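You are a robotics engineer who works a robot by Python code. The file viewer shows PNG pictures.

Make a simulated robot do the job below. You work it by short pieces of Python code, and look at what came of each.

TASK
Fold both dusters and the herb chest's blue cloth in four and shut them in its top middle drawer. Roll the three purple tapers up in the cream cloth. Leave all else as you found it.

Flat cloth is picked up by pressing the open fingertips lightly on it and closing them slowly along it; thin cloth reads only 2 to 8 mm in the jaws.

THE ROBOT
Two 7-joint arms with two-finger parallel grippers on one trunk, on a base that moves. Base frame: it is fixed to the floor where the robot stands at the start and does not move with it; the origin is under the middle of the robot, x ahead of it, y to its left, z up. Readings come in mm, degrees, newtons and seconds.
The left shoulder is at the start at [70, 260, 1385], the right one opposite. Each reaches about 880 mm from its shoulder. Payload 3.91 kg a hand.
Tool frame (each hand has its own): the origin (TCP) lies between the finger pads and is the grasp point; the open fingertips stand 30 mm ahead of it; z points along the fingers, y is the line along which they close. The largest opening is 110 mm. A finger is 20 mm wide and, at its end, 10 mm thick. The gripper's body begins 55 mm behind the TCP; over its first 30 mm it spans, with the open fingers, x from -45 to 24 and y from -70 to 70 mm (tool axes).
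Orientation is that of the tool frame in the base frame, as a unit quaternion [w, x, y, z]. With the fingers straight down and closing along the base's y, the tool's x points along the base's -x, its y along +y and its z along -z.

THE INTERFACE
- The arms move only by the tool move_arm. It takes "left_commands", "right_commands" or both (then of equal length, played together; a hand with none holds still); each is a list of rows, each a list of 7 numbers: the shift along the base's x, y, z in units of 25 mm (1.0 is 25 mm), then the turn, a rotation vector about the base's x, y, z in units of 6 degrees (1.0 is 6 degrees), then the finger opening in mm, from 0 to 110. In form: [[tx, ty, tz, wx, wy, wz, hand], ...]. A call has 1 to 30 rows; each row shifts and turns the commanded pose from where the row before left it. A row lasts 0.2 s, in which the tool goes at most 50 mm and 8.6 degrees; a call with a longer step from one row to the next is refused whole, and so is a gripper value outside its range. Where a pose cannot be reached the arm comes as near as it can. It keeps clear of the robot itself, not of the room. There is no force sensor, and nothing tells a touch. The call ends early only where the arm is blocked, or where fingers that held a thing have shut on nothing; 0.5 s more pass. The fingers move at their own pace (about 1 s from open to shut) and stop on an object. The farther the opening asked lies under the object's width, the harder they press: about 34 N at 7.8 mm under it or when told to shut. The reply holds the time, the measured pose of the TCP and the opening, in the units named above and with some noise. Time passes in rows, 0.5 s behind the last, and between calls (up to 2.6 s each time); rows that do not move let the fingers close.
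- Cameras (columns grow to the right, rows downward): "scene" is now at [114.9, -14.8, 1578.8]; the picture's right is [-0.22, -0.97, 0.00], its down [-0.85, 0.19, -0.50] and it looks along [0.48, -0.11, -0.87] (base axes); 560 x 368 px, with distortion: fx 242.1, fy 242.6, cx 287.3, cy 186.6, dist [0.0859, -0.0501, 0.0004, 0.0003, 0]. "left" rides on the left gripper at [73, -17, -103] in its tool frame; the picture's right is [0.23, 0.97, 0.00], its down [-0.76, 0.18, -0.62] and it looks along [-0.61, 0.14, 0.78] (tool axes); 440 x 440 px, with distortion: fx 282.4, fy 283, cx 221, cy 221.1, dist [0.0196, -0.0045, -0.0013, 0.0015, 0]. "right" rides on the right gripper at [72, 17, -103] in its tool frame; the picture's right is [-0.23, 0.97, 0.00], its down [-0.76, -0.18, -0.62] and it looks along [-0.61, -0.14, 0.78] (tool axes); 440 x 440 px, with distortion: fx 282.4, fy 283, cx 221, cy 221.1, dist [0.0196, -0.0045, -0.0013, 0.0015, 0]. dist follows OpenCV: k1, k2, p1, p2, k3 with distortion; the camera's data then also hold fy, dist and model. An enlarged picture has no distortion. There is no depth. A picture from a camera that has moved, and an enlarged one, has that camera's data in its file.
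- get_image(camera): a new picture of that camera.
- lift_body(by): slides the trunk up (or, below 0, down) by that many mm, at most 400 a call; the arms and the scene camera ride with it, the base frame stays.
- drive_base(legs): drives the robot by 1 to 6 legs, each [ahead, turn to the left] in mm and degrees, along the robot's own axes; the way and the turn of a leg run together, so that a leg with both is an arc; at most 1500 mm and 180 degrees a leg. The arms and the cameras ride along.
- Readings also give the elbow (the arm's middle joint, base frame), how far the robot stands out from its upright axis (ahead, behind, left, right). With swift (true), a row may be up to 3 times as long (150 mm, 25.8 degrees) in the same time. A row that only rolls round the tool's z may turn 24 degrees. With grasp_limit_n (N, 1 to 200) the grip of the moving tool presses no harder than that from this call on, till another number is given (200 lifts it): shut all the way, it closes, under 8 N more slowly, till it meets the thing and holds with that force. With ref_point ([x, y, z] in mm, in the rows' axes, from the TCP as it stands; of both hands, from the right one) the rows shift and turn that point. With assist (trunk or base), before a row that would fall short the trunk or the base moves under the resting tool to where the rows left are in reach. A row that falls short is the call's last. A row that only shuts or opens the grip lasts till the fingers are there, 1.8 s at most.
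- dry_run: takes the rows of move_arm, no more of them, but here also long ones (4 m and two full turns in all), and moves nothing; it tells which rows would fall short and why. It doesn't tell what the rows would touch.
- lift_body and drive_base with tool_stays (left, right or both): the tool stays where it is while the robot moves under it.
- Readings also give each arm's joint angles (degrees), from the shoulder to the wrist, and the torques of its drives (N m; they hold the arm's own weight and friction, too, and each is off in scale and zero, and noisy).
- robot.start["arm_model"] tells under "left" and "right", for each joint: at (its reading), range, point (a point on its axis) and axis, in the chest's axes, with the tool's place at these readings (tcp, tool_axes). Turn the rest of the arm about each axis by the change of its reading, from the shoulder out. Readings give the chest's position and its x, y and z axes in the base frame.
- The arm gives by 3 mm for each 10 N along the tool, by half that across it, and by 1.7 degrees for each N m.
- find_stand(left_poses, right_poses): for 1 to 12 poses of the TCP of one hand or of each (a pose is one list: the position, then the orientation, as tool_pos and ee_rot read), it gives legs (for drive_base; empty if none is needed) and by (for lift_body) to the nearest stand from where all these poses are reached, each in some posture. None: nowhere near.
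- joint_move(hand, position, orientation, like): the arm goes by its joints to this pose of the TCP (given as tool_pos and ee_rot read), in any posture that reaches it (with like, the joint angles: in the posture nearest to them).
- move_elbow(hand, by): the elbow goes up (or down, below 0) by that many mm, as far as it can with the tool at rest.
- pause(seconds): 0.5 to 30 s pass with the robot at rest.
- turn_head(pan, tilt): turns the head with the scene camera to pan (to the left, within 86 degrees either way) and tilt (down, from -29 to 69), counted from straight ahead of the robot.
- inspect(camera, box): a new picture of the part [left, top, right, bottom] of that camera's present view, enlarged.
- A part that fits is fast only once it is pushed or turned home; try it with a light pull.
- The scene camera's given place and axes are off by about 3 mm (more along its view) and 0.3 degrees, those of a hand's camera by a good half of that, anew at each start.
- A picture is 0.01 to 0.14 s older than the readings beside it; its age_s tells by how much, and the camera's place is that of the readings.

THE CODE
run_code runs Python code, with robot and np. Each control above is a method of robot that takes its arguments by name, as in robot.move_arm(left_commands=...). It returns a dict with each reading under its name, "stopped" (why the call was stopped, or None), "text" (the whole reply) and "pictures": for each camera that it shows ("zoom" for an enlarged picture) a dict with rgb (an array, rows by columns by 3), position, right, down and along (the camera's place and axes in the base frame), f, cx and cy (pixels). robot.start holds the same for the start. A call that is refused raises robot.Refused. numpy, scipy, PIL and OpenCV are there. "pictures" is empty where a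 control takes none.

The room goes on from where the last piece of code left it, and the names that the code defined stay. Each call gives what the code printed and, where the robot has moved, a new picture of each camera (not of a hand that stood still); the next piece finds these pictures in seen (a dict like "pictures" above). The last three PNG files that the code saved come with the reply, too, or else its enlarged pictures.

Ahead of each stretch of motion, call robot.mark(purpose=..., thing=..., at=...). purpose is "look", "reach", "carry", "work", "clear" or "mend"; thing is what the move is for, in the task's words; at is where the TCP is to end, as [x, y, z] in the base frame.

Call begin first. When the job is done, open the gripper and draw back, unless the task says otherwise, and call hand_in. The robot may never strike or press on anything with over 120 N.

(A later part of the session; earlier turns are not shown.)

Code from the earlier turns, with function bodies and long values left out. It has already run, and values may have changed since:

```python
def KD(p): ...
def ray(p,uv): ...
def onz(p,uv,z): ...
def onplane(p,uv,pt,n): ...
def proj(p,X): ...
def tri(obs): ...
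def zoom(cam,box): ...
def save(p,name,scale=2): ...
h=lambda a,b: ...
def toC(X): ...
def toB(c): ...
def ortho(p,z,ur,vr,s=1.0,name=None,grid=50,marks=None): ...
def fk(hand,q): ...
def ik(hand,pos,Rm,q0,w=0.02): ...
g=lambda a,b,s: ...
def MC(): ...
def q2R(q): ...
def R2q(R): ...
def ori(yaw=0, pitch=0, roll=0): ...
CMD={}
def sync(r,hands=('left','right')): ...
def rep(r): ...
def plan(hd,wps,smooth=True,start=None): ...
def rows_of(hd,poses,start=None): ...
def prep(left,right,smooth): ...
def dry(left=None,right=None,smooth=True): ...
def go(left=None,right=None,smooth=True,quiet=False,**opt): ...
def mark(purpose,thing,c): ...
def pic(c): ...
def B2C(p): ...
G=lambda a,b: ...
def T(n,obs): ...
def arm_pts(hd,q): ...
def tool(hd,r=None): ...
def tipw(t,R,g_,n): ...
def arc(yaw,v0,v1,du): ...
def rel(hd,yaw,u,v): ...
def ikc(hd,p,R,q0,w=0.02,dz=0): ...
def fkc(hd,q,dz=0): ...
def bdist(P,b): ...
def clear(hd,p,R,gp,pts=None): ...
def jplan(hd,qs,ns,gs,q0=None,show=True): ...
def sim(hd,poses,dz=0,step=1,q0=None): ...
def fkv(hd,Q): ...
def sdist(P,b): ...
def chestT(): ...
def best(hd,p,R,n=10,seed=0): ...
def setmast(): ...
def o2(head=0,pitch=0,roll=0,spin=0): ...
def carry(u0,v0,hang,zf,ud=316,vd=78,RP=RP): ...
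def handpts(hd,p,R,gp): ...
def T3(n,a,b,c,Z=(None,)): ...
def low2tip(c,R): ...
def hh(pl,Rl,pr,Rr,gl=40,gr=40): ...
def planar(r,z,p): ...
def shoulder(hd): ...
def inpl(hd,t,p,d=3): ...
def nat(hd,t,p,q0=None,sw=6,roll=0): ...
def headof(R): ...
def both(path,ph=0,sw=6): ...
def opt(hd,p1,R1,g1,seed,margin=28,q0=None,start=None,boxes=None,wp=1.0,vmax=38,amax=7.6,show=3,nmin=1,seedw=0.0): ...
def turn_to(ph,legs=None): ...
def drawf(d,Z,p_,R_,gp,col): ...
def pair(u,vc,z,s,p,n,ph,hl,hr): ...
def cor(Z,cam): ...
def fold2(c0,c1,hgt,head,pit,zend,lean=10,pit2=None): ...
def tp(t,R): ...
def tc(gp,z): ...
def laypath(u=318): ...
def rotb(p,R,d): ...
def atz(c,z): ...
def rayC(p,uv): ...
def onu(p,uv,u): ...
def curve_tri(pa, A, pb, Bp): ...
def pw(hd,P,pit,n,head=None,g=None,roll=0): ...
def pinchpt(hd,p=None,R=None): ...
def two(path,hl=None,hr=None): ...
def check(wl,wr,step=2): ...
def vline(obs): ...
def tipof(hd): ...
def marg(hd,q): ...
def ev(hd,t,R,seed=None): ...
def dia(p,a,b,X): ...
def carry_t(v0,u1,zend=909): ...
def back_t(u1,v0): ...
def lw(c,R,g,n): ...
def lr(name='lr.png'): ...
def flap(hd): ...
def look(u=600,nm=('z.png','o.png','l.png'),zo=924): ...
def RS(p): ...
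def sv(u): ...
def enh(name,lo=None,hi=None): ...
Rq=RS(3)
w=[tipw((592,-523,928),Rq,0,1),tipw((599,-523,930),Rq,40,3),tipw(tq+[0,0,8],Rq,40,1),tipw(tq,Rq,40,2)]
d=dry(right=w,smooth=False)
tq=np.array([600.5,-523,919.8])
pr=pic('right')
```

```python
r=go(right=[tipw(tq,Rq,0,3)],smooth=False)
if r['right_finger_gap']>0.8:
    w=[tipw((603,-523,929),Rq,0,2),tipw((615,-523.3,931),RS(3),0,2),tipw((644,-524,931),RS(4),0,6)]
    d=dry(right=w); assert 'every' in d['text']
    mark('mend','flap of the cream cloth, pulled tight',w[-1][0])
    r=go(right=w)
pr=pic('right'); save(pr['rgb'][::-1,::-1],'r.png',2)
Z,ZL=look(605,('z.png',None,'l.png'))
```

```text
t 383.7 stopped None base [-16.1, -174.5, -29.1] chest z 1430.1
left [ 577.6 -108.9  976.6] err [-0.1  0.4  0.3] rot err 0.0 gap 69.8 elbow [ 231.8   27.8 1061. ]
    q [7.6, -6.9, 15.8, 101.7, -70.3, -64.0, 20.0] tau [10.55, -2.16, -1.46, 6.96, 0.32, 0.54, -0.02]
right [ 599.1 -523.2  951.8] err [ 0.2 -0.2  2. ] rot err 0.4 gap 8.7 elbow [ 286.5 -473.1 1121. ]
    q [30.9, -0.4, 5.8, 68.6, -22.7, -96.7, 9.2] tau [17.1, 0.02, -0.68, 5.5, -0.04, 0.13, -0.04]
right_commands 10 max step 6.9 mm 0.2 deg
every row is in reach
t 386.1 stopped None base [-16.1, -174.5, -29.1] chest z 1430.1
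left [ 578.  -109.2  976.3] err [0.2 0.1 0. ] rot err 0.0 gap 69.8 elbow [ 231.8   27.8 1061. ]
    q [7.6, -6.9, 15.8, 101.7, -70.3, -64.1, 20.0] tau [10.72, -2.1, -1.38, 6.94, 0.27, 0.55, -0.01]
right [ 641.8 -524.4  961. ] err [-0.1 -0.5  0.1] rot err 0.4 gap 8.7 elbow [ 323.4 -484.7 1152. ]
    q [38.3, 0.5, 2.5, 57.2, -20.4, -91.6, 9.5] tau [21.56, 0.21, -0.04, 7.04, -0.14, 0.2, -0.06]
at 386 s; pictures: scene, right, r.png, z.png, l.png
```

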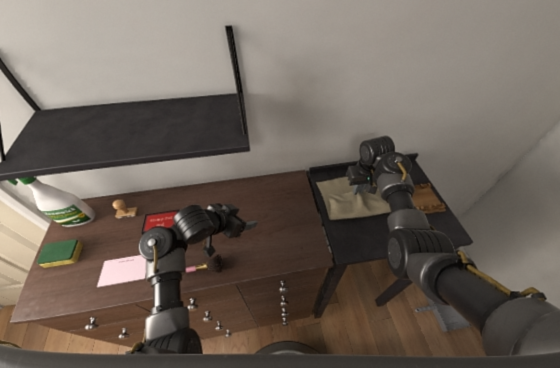

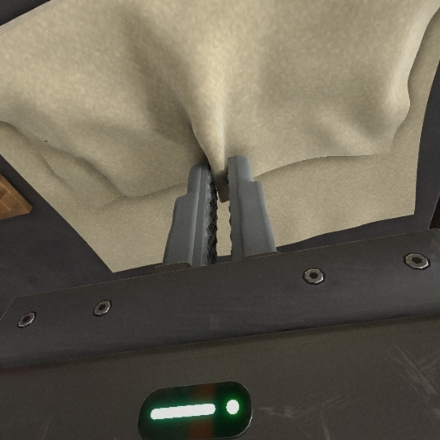

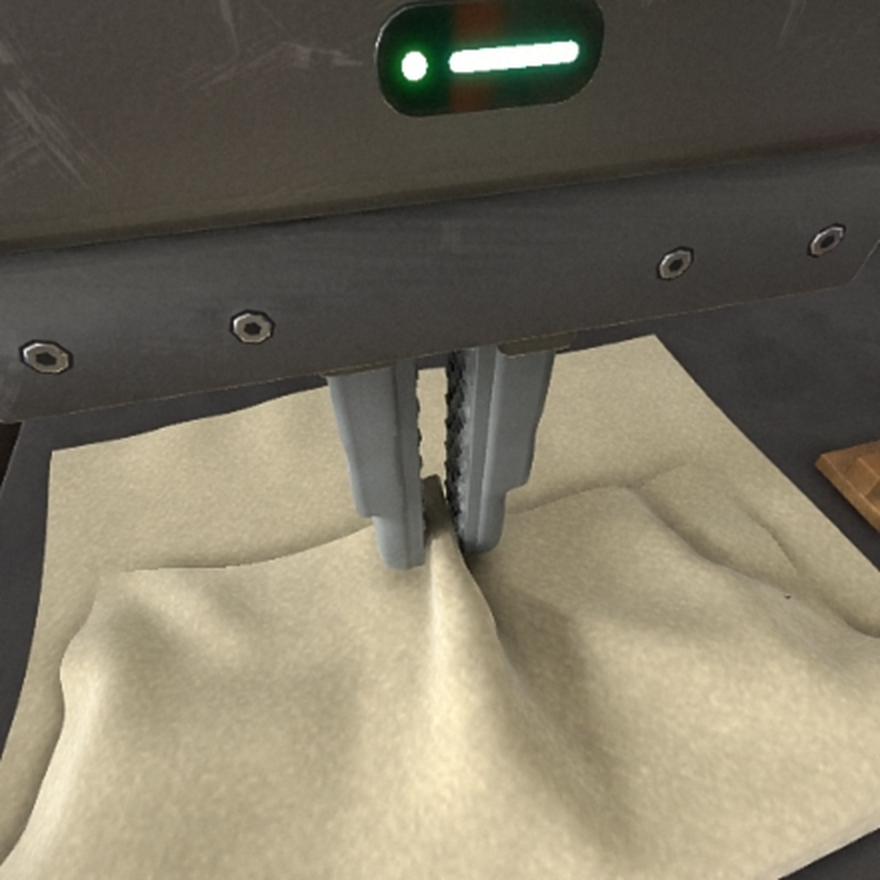

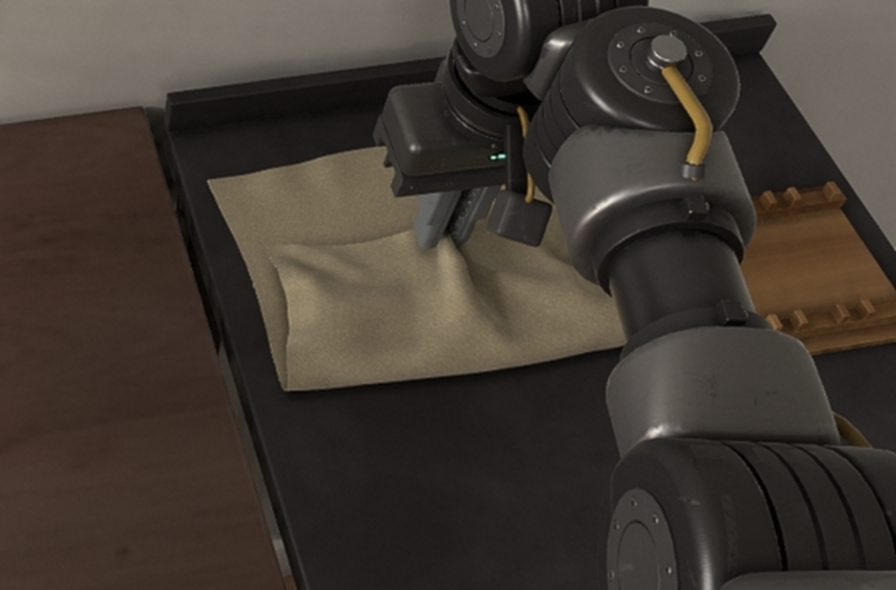

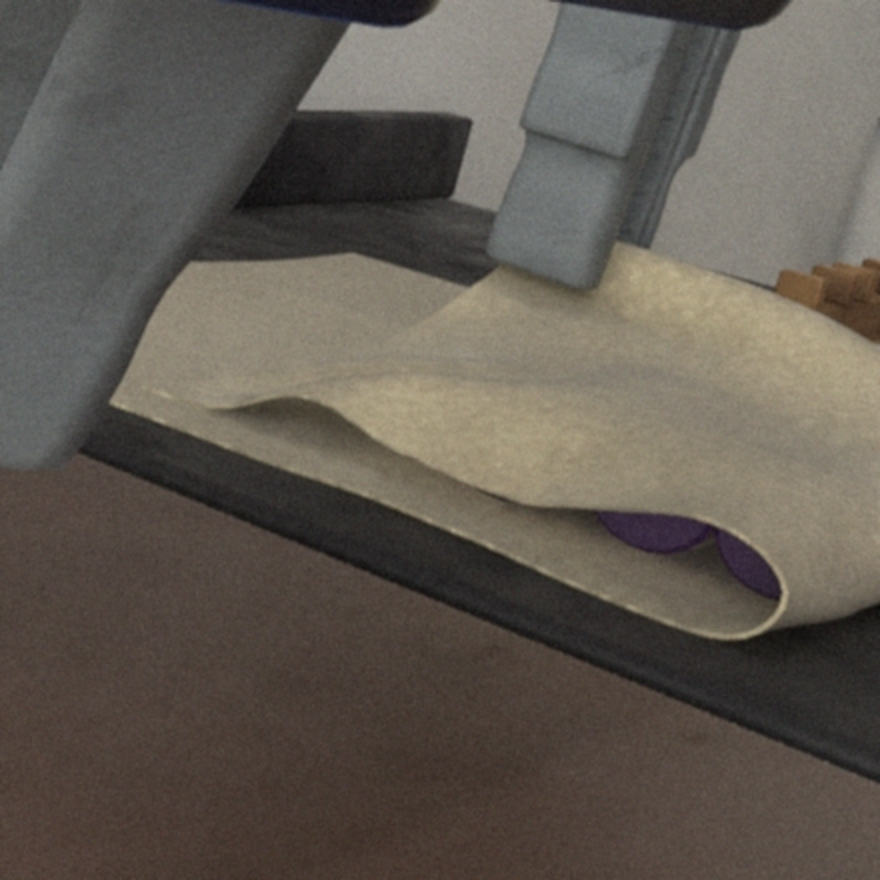

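```python
p,R_,_=CMD['right']
mark('clear','flap of the cream cloth',tp((618,-521,934),RS(5)))
r=go(right=[(p,R_,36,1)],quiet=True)
w=[tipw((634,-523,938),RS(4.5),60,2),tipw((618,sv(618),933),RS(5),90,3)]
r=go(right=w)
pr=pic('right'); save(pr['rgb'][::-1,::-1],'r.png',2)
Z,ZL=look(605,(None,None,'l.png'))
ortho(cor(pr,'right'),912.6,(540,700),(-670,-390),3.5,'o2.png',grid=10)
```

```text
t 388.3 stopped None base [-16.1, -174.5, -29.1] chest z 1430.1
left [ 577.8 -109.3  976.5] err [0.  0.  0.2] rot err 0.0 gap 69.8 elbow [ 231.8   27.8 1061. ]
    q [7.6, -6.9, 15.8, 101.7, -70.3, -64.1, 20.0] tau [10.41, -2.17, -1.49, 7.11, 0.35, 0.54, -0.05]
right [ 615.3 -521.9  963.7] err [-0.1 -0.2  0.8] rot err 0.4 gap 89.6 elbow [ 296.7 -474.9 1129. ]
    q [32.8, -0.4, 4.8, 67.4, -22.0, -95.8, 9.3] tau [19.54, -0.71, -0.75, 6.81, -0.06, 0.22, 0.01]
at 388 s; pictures: scene, right, r.png, l.png, o2.png
```

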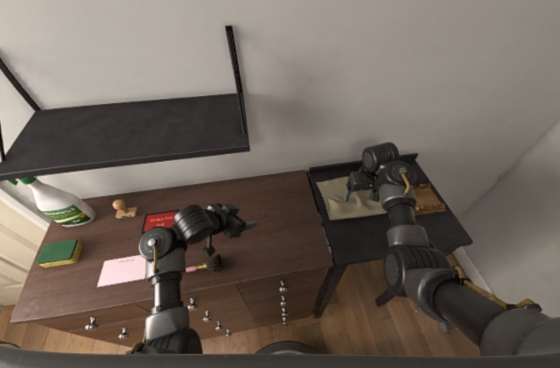

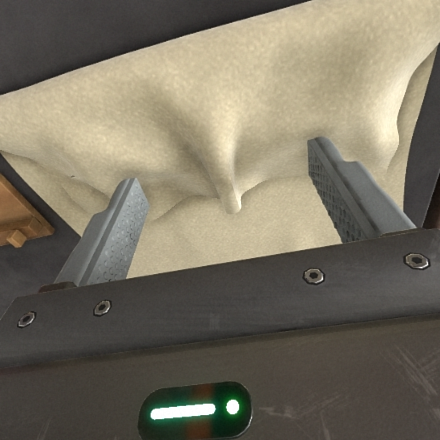

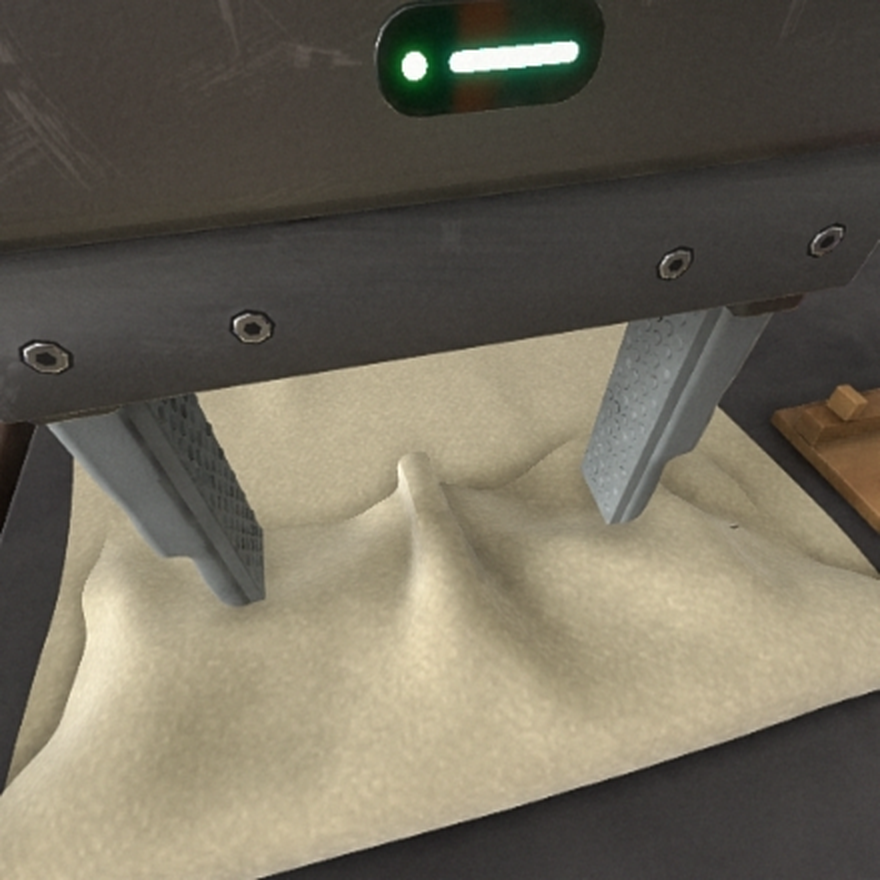

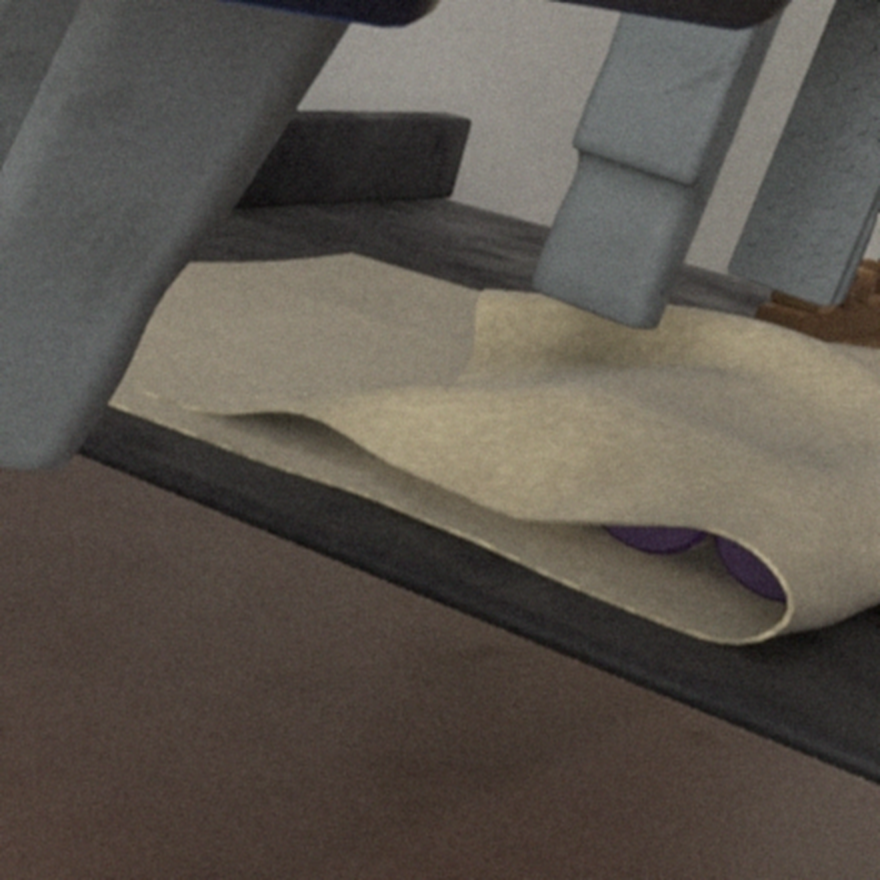

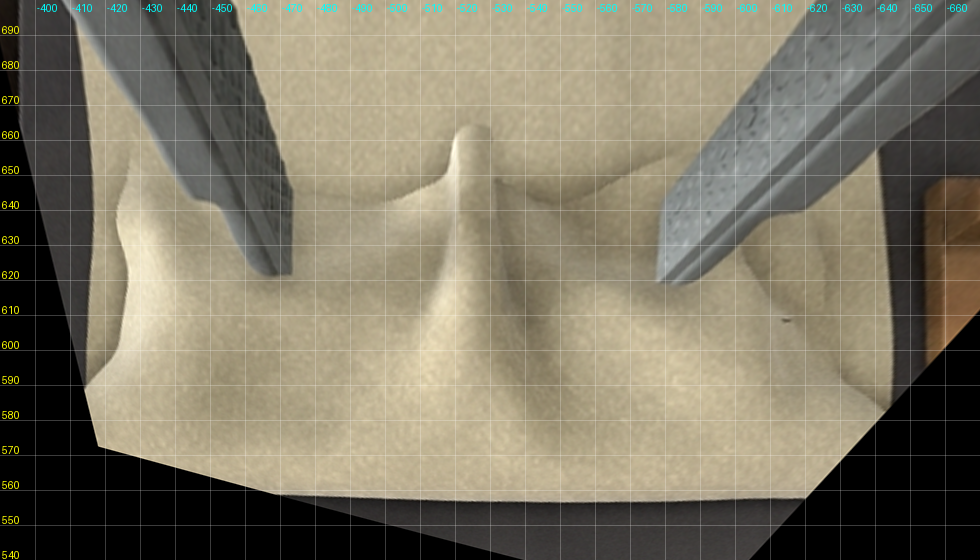

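```python
w=[tipw((618,sv(618),927),RS(4),70,2),tipw((618,sv(618),920.2),RS(4),70,2),tipw((586,sv(586),919.8),RS(4),102,7)]
d=dry(right=w,smooth=False); assert 'every' in d['text']
mark('mend','ridge in the flap of the cream cloth',w[-1][0])
r=go(right=w,smooth=False)
pr=pic('right'); save(pr['rgb'][::-1,::-1],'r.png',2)
Z,ZL=look(605,('z.png',None,'l.png'))
```

```text
right_commands 11 max step 4.6 mm 0.5 deg
every row is in reach
t 390.8 stopped None base [-16.1, -174.5, -29.1] chest z 1430.1
left [ 577.5 -108.9  976.6] err [-0.2  0.3  0.3] rot err 0.0 gap 69.8 elbow [ 231.8   27.8 1061. ]
    q [7.6, -6.9, 15.8, 101.7, -70.3, -64.0, 20.0] tau [10.42, -2.17, -1.45, 7.09, 0.3, 0.53, -0.03]
right [ 583.4 -520.7  951.7] err [-0.5  0.3  2. ] rot err 0.0 gap 101.7 elbow [ 270.6 -467.  1110. ]
    q [27.8, -1.1, 6.8, 73.7, -23.1, -98.2, 8.3] tau [16.52, -0.26, -0.89, 5.28, -0.06, 0.21, 0.01]
at 391 s; pictures: scene, right, r.png, z.png, l.png
```

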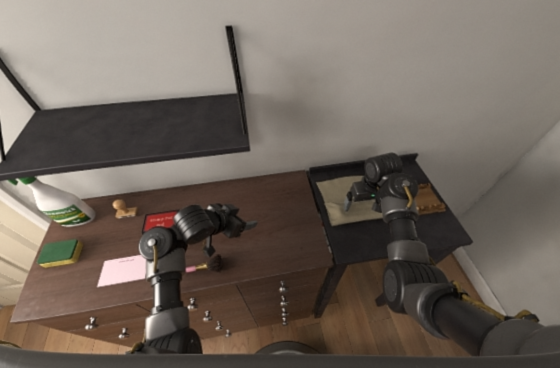

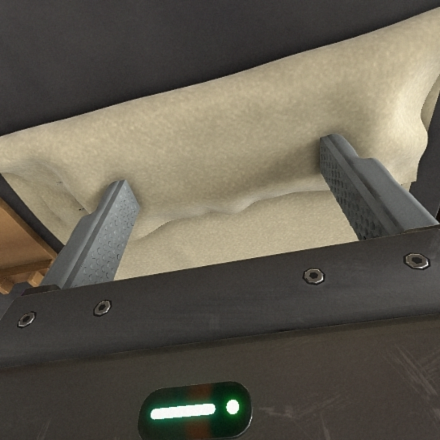

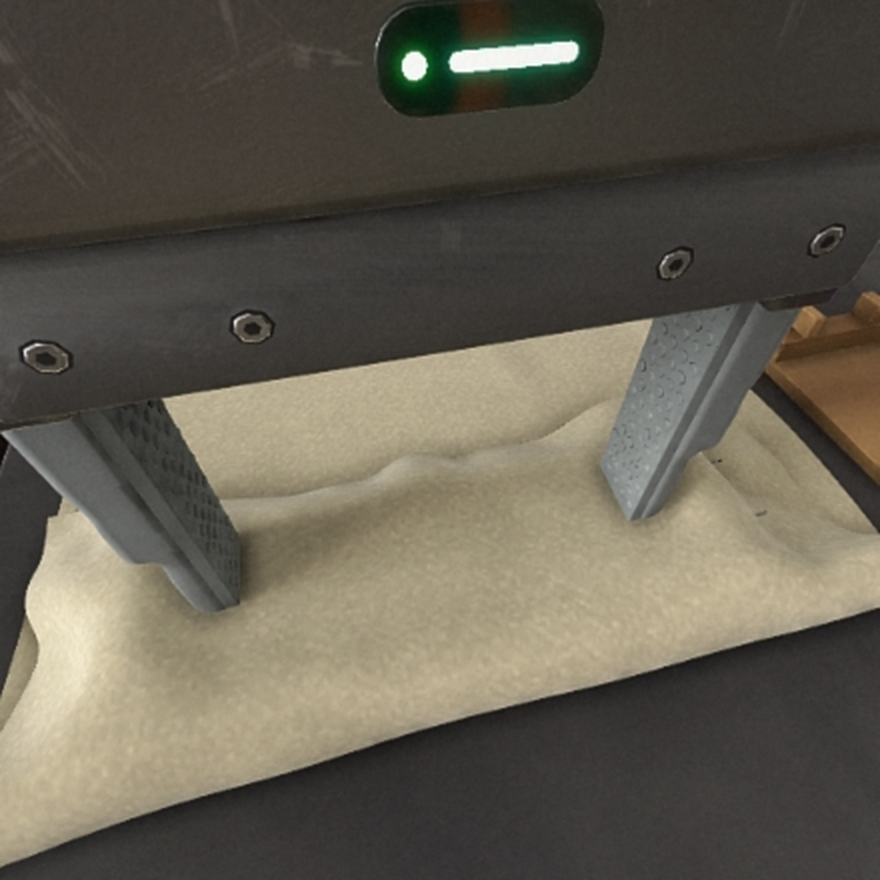

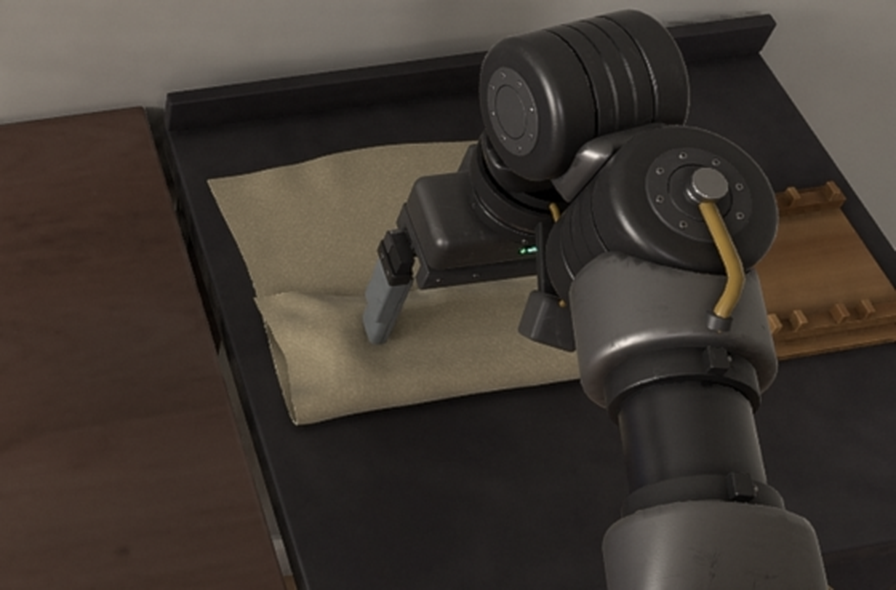

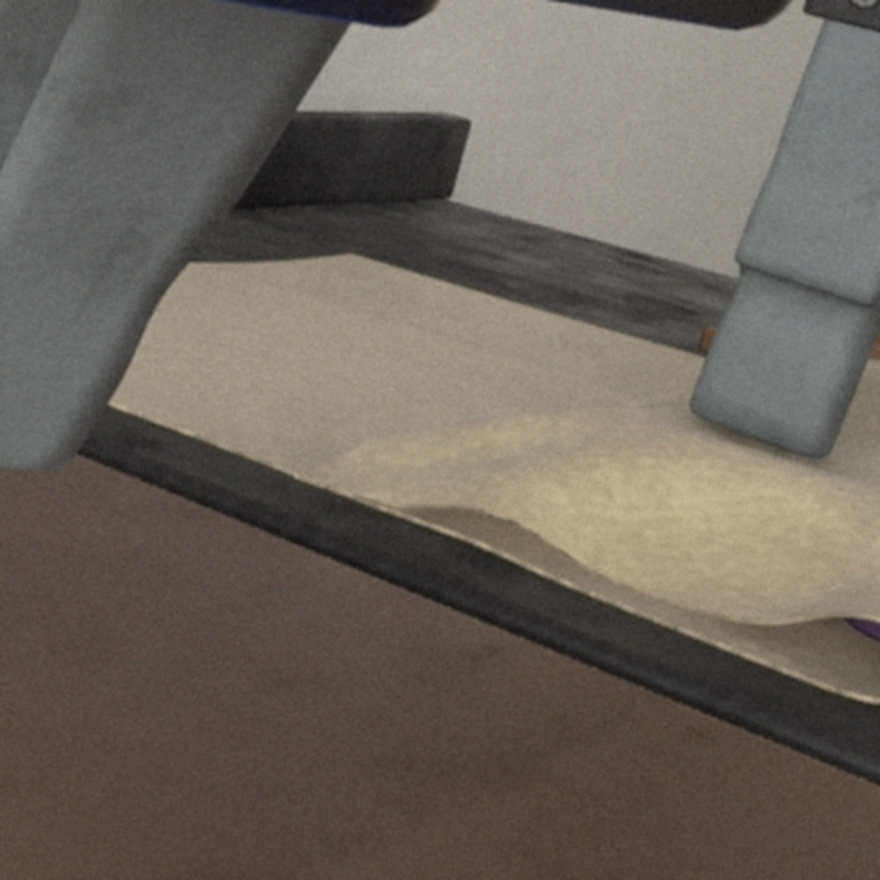

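```python
w=[tipw((628,sv(628),919.9),RS(4),101.7,8)]
d=dry(right=w); assert 'every' in d['text']
mark('work','roll of cream cloth',w[-1][0])
r=go(right=w)
pr=pic('right'); save(pr['rgb'][::-1,::-1],'r.png',2)
Z,ZL=look(615,('z.png',None,'l.png'))
```

```text
right_commands 8 max step 5.3 mm 0.0 deg
every row is in reach
t 393.1 stopped None base [-16.1, -174.5, -29.1] chest z 1430.1
left [ 577.5 -108.9  976.5] err [-0.2  0.3  0.2] rot err 0.0 gap 69.8 elbow [ 231.8   27.8 1061. ]
    q [7.6, -6.9, 15.8, 101.7, -70.3, -64.0, 20.0] tau [10.75, -2.03, -1.4, 6.95, 0.23, 0.55, 0.01]
right [ 624.9 -521.8  951.7] err [-1.   0.1  1.9] rot err 0.2 gap 102.0 elbow [ 308.1 -480.4 1139. ]
    q [35.1, 0.2, 3.3, 61.0, -20.8, -92.7, 9.0] tau [18.24, -0.05, -0.47, 4.86, 0.0, 0.23, -0.03]
at 393 s; pictures: scene, right, r.png, z.png, l.png
```

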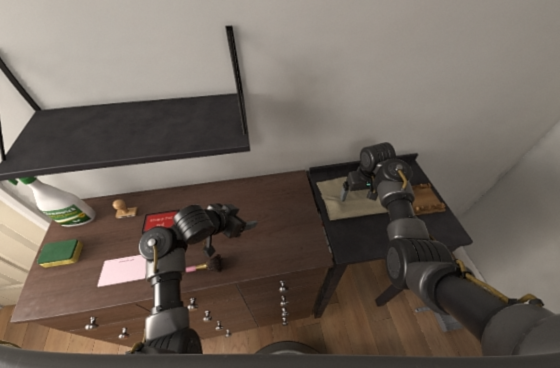

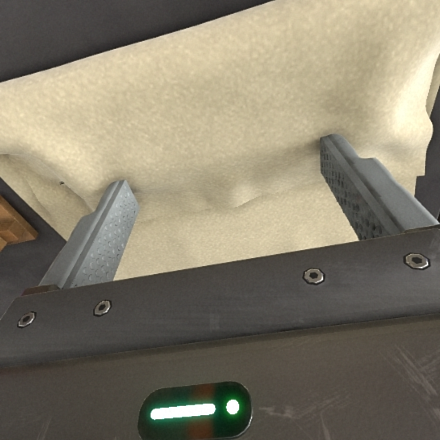

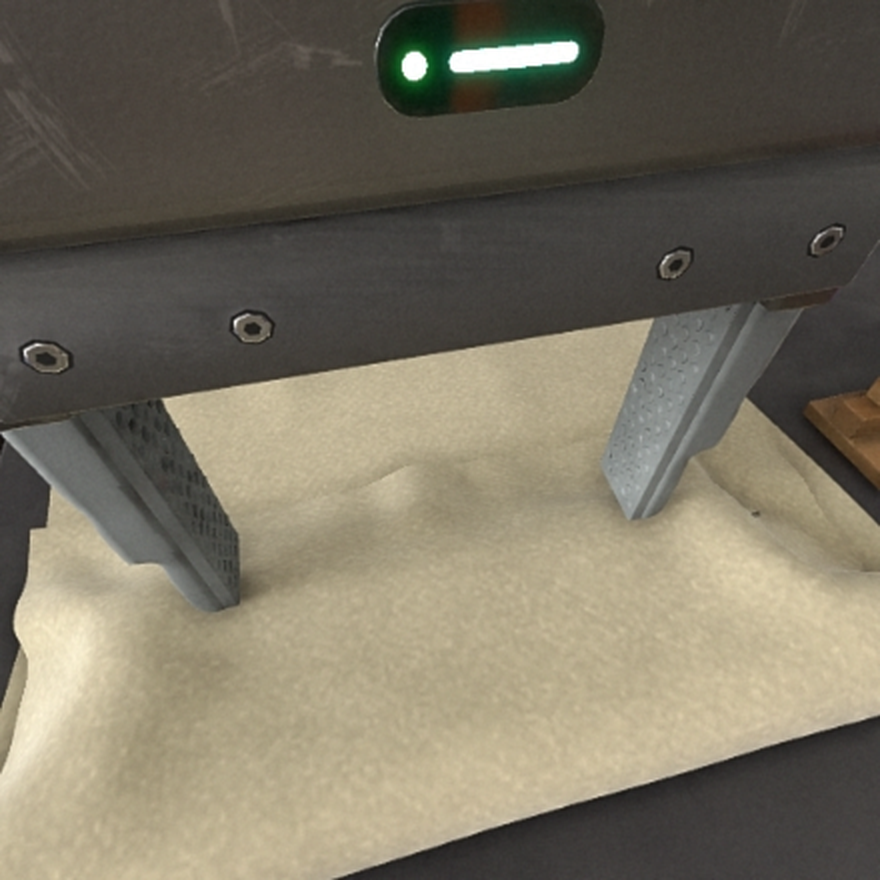

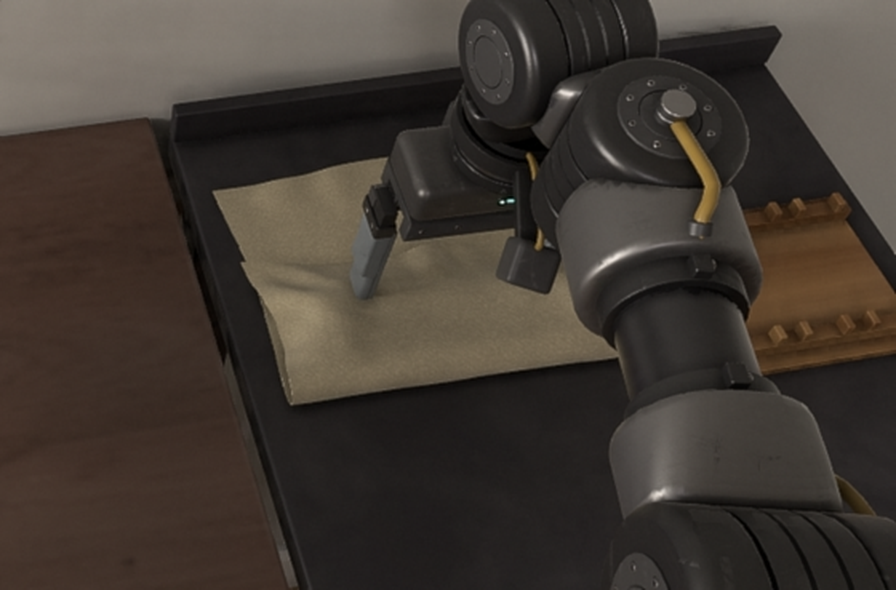

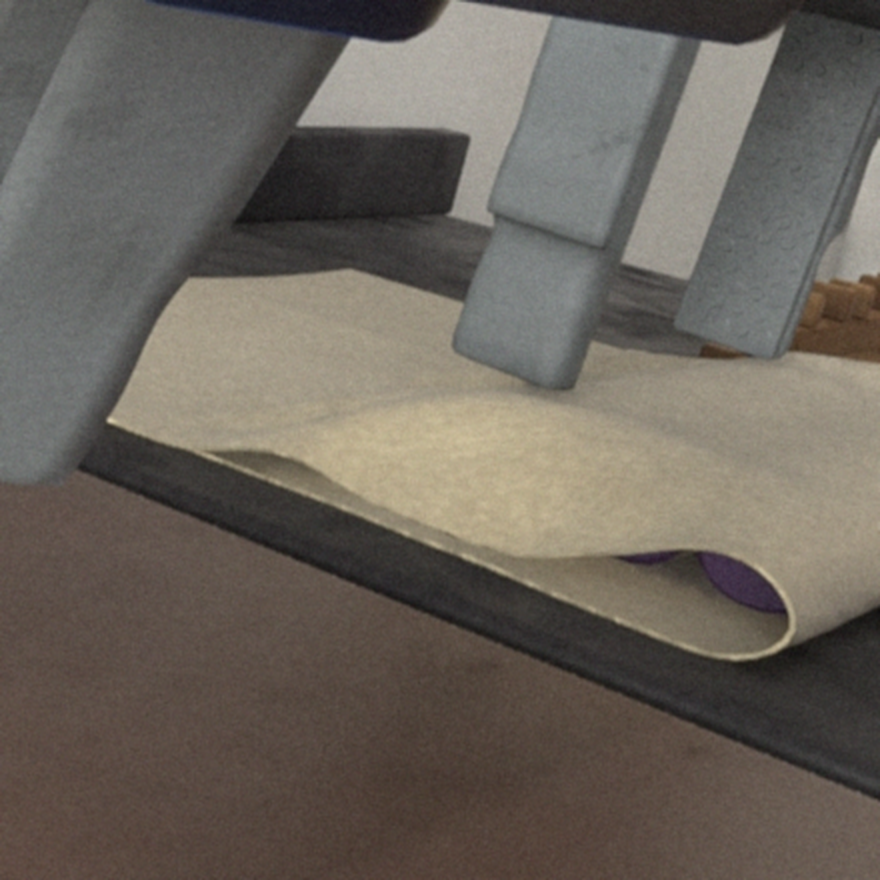

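```python
w=[tipw((583,sv(583),919.9),RS(4),101.7,7)]
w_b=[tipw((584,sv(584),928),RS(4),101.7,1),tipw((602,sv(602),928),RS(4),101.7,2),tipw((603,sv(603),919.9),RS(4),101.7,2)]
d=dry(right=w+w_b+[tipw((566,sv(566),919.9),RS(6),101.7,6)],smooth=False); assert 'every' in d['text']
mark('mend','edge of the cream cloth',w[-1][0])
r=go(right=w+w_b[:2],smooth=False)
pr=pic('right'); save(pr['rgb'][::-1,::-1],'r.png',2)
ortho(cor(pr,'right'),912.6,(530,690),(-670,-390),3.5,'o2.png',grid=10)
```

```text
right_commands 18 max step 9.0 mm 0.3 deg
every row is in reach
t 395.8 stopped None base [-16.1, -174.5, -29.1] chest z 1430.1
left [ 577.9 -109.2  976.4] err [0.1 0.  0.1] rot err 0.0 gap 69.8 elbow [ 231.8   27.8 1061. ]
    q [7.6, -6.9, 15.8, 101.7, -70.3, -64.1, 20.0] tau [10.5, -2.22, -1.4, 6.85, 0.3, 0.55, -0.02]
right [ 599.7 -521.7  957.7] err [-0.2 -0.3 -0.2] rot err 0.3 gap 102.0 elbow [ 285.9 -471.2 1120. ]
    q [30.6, -0.8, 5.9, 70.1, -22.0, -97.5, 8.2] tau [18.94, -0.18, -0.5, 7.06, -0.07, 0.23, -0.02]
at 396 s; pictures: scene, right, r.png, o2.png
```

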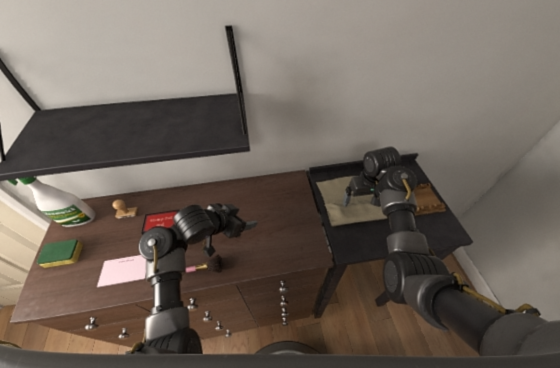

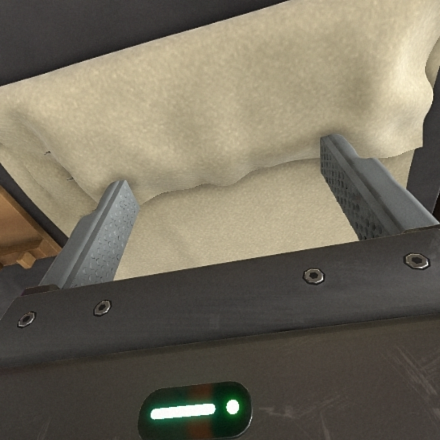

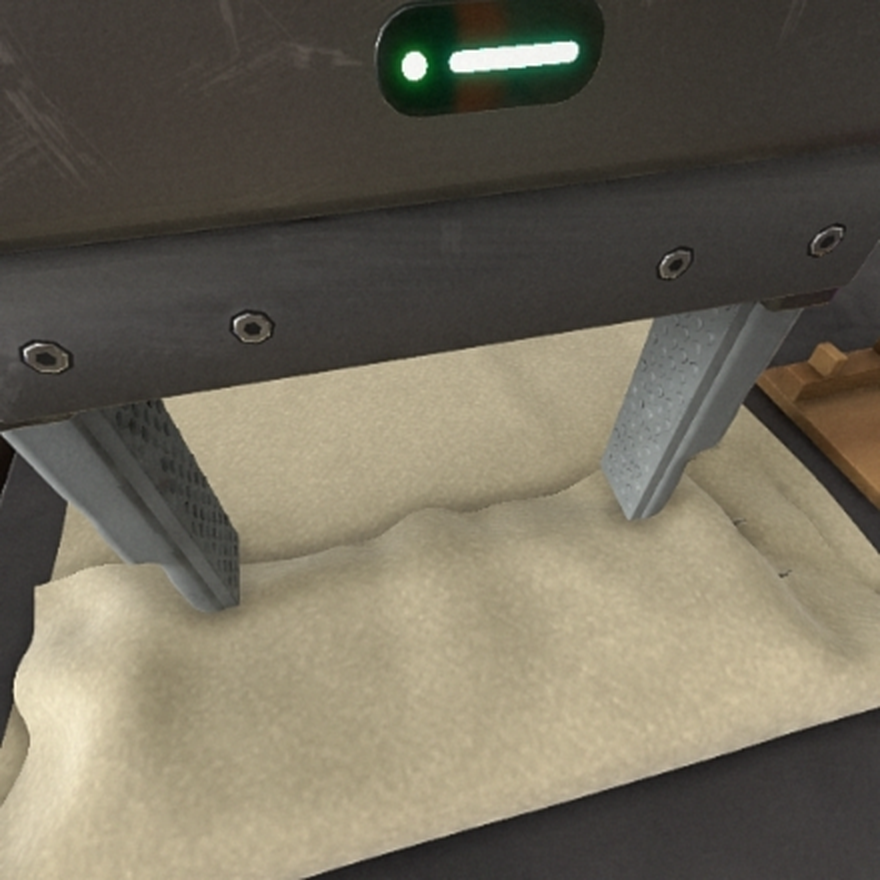

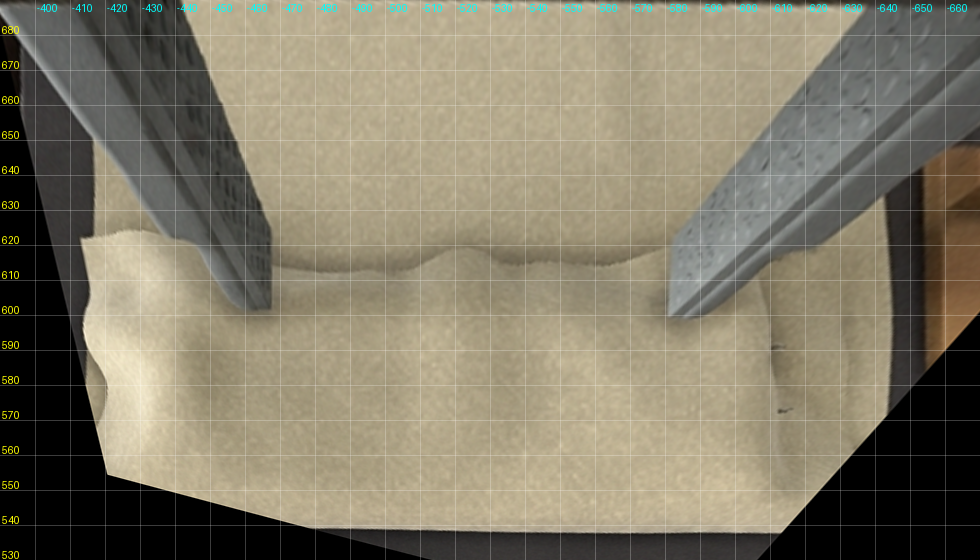

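```python
w=[tipw((603,sv(603),919.9),RS(4),101.7,2),tipw((568,sv(568),919.9),RS(6),101.7,6),tipw((569,sv(569),930),RS(7),101.7,1)]
d=dry(right=w,smooth=False); assert 'every' in d['text']
mark('mend','edge of the cream cloth',w[-2][0])
r=go(right=w,smooth=False)
pr=pic('right'); save(pr['rgb'][::-1,::-1],'r.png',2)
ortho(cor(pr,'right'),912.6,(510,670),(-670,-390),3.5,'o2.png',grid=10)
Z,ZL=look(590,(None,None,'l.png'))
```

```text
right_commands 9 max step 10.1 mm 1.0 deg
every row is in reach
t 397.9 stopped None base [-16.1, -174.5, -29.1] chest z 1430.0
left [ 578.1 -109.2  976.2] err [ 0.3  0.1 -0.1] rot err 0.0 gap 69.8 elbow [ 231.8   27.8 1061. ]
    q [7.6, -6.9, 15.8, 101.7, -70.3, -64.1, 20.0] tau [10.79, -2.44, -1.4, 7.12, 0.26, 0.53, -0.02]
right [ 564.4 -520.7  959.8] err [-0.9 -0.1  0. ] rot err 0.3 gap 102.0 elbow [ 246.4 -455.3 1095. ]
    q [23.4, -2.3, 8.8, 82.6, -23.5, -99.6, 6.8] tau [16.69, -0.53, -1.03, 6.88, -0.08, 0.18, -0.02]
at 398 s; pictures: scene, right, r.png, o2.png, l.png
```

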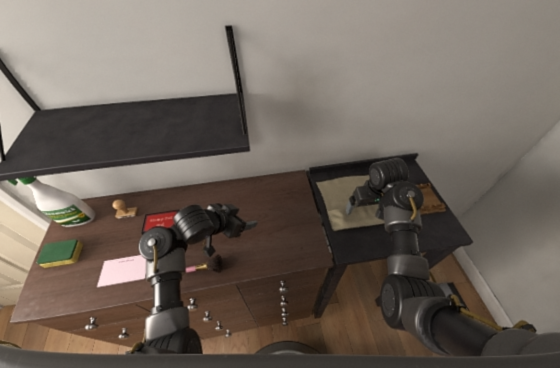

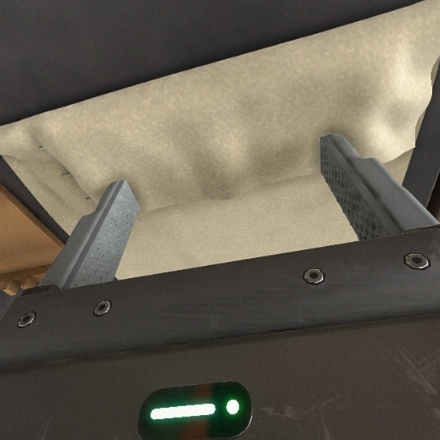

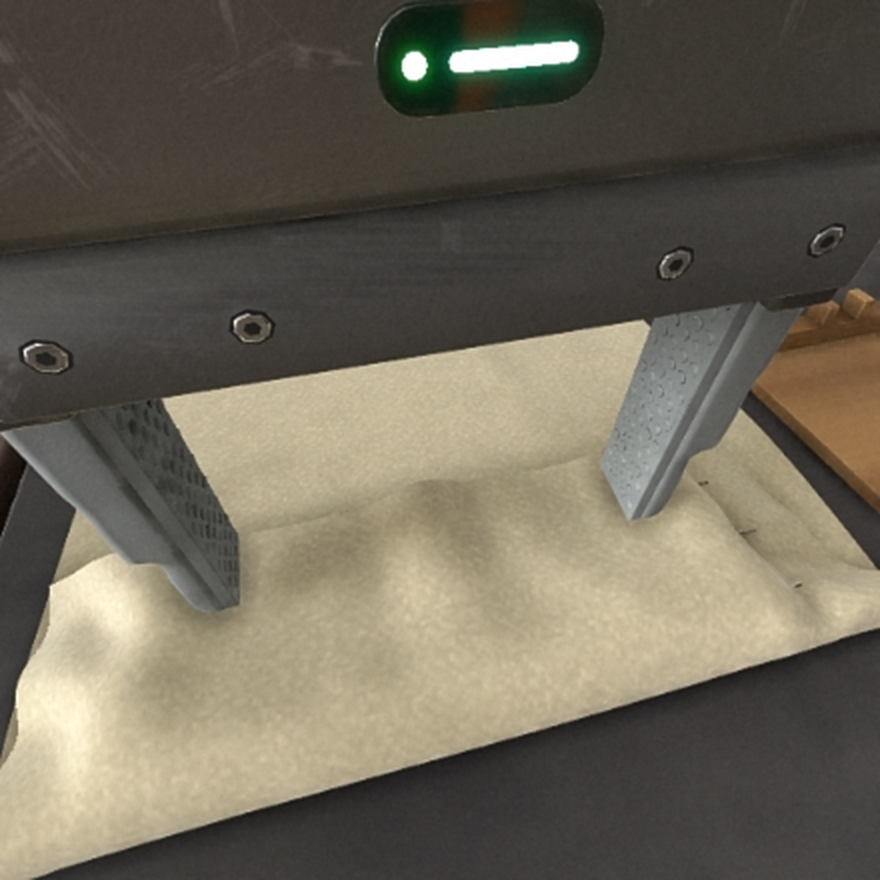

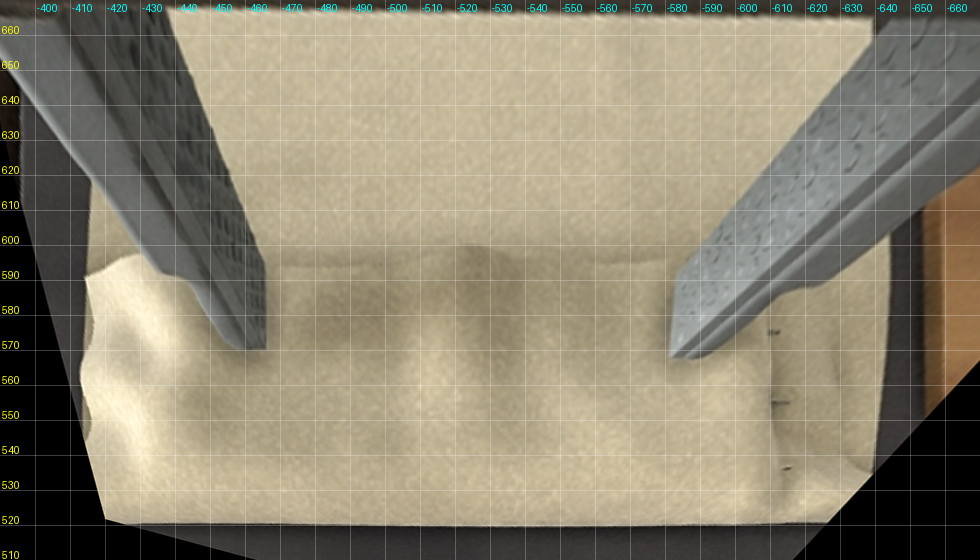

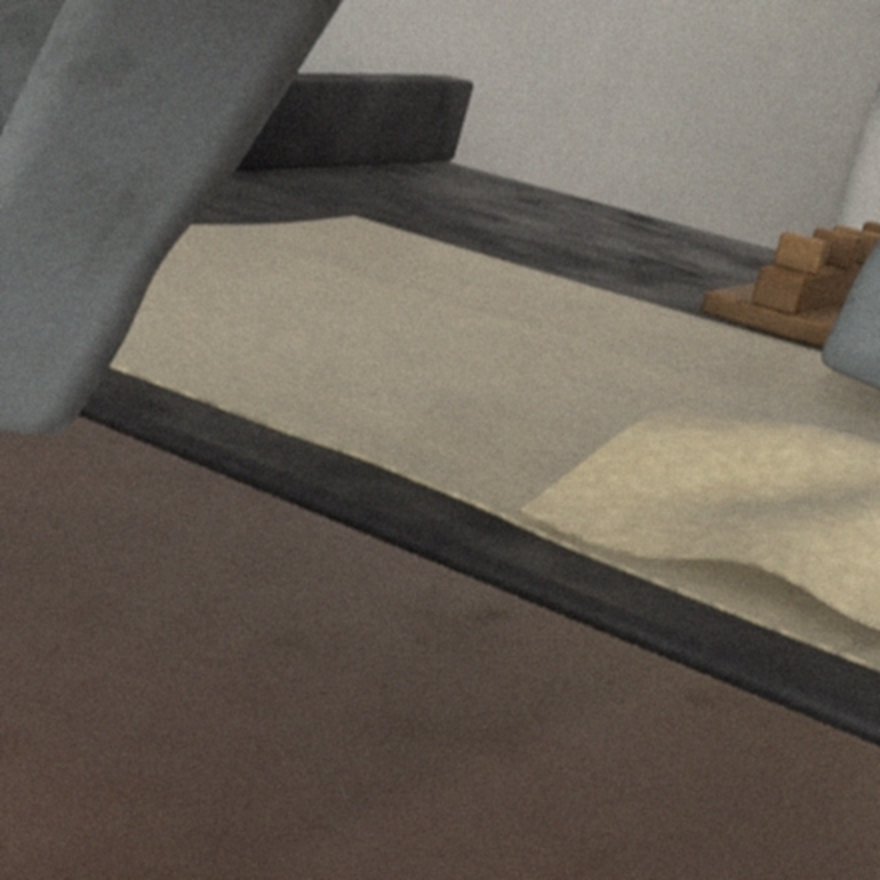

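```python
def RX(roll=0,p=0): return o2(-91.2,p,roll)
vq=-524
wa=[tipw((615,vq,938),o2(-48,4),62,6),tipw((657,vq,922),RX(),30,6),tipw((659.5,vq,906),RX(),30,2),tipw((659.5,vq,900.2),RX(),30,1)]
wp=[tipw((645.5,vq,900),RX(),0,6)]
wc=[tipw((635,vq,928),RX(),0,3),tipw((612,vq,950),RX(),0,3),tipw((587,vq,957),RX(1),0,3),tipw((565,vq,951),RX(2),0,3),tipw((551,vq,937),RX(2),0,2),tipw((548,vq,921),RX(2),0,2)]
ws=[tipw((627,vq,921),RX(2),0,10)]
sim('right',plan('right',wa+wp+wc+ws),step=3)
d=dry(right=wa); d2=dry(right=wa+wp+wc+ws)
```

```text
1 [ 573.7 -521.   962.7] q [ 24.8  -1.5   6.4  80.7 -19.7 -99.3  12.9] e0 elb [ 254.5 -460.8 1099.5] roll 0
4 [ 598.1 -521.9  967.3] q [ 29.3   0.2  -0.4  74.1  -8.3 -98.8  30.8] e0 elb [ 278.5 -473.  1115.3] roll 1
7 [ 621.8 -522.8  967.4] q [ 34.7   0.3  -4.3  64.9   2.4 -97.1  46.3] e0 elb [ 306.8 -476.1 1136.4] roll 2
10 [ 647.4 -523.7  960. ] q [ 41.1  -1.4  -4.   51.7  11.7 -92.1  59. ] e0 elb [ 339.6 -470.9 1165.5] roll 16
13 [ 658.7 -524.   944.6] q [ 45.5  -2.9  -1.2  40.4  16.4 -85.8  67.7] e0 elb [ 360.  -465.9 1187.5] side 13
16 [ 658.9 -524.   930.1] q [ 46.4  -3.1  -0.1  35.9  15.3 -82.1  68.4] e0 elb [ 363.8 -466.  1192.1] side 0
19 [ 651.7 -524.   930. ] q [ 44.3  -2.9  -0.7  40.2  16.1 -84.2  67.7] e0 elb [ 354.6 -465.1 1181. ] side 0
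22 [ 642.6 -524.   935.4] q [ 41.6  -2.5  -1.9  46.2  17.3 -87.8  67. ] e0 elb [ 342.7 -464.9 1168. ] side 3
25 [ 628.7 -524.   966.6] q [ 38.2  -1.1  -5.   58.4  19.2 -96.9  66.8] e0 elb [ 325.5 -470.  1151.8] roll 19
28 [ 603.6 -524.   983.4] q [  33.7    0.8   -7.3   69.8   20.3 -103.6   67. ] e0 elb [ 301.3 -477.1 1132.2] roll 18
31 [ 578.7 -524.   986.2] q [  29.2    2.2   -8.1   78.1   21.  -106.6   67.2] e0 elb [ 276.1 -481.4 1114.9] roll 21
34 [ 555.8 -524.   975. ] q [  25.     2.8   -8.    83.1   21.4 -106.6   66.9] e0 elb [ 251.8 -481.6 1100.3] roll 10
37 [ 547. -524.  951.] q [  22.9    2.2   -6.9   81.8   21.5 -103.2   66. ] e0 elb [ 240.6 -475.8 1093.6] roll 0
40 [ 554.1 -524.   951. ] q [  24.     1.8   -6.7   80.    21.3 -102.5   65.9] e0 elb [ 247.4 -474.8 1097. ] roll 0
43 [ 575.5 -524.   951. ] q [  27.4    0.8   -6.1   74.4   20.8 -100.3   65.8] e0 elb [ 267.6 -471.9 1108.2] roll 0
46 [ 611. -524.  951.] q [ 33.5  -0.9  -4.5  64.   19.7 -95.7  65.9] e0 elb [ 301.9 -467.5 1131.5] roll 2
47 [ 626. -524.  951.] q [ 36.3  -1.5  -3.7  58.9  19.  -93.4  66.2] e0 elb [ 316.8 -466.  1143.5] roll 17
right_commands 15 max step 9.2 mm 7.8 deg
every row is in reach
right_commands 47 max step 15.0 mm 7.8 deg
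every row is in reach
at 398 s; pictures: scene
```

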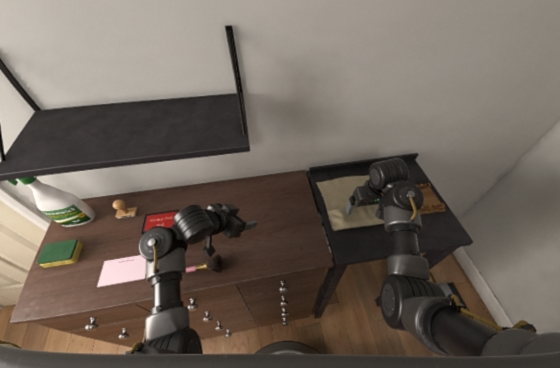

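```python
wa=[tipw((615,vq,938),o2(-48,4),62,6),tipw((657,vq,920),RX(),32,6),tipw((660.5,vq,905),RX(),32,2),tipw((660.5,vq,899.1),RX(),32,1)]
mark('reach','tail of the cream cloth',wa[-1][0])
r=go(right=wa)
pr=pic('right'); save(pr['rgb'][::-1,::-1],'r.png',2)
```

```text
t 401.3 stopped None base [-16.1, -174.5, -29.1] chest z 1429.9
left [ 577.6 -109.   976.6] err [-0.2  0.3  0.3] rot err 0.0 gap 69.8 elbow [ 231.8   27.8 1061. ]
    q [7.6, -6.9, 15.8, 101.7, -70.4, -64.1, 20.0] tau [10.34, -1.99, -1.45, 6.81, 0.36, 0.58, -0.04]
right [ 660.6 -523.8  931.2] err [0.1 0.2 2.1] rot err 0.1 gap 31.6 elbow [ 365.2 -467.9 1194. ]
    q [46.8, -2.8, -0.1, 35.3, 12.8, -82.0, 70.7] tau [21.07, -0.72, -0.64, 5.91, -0.06, 0.05, -0.05]
at 401 s; pictures: scene, right, r.png
```

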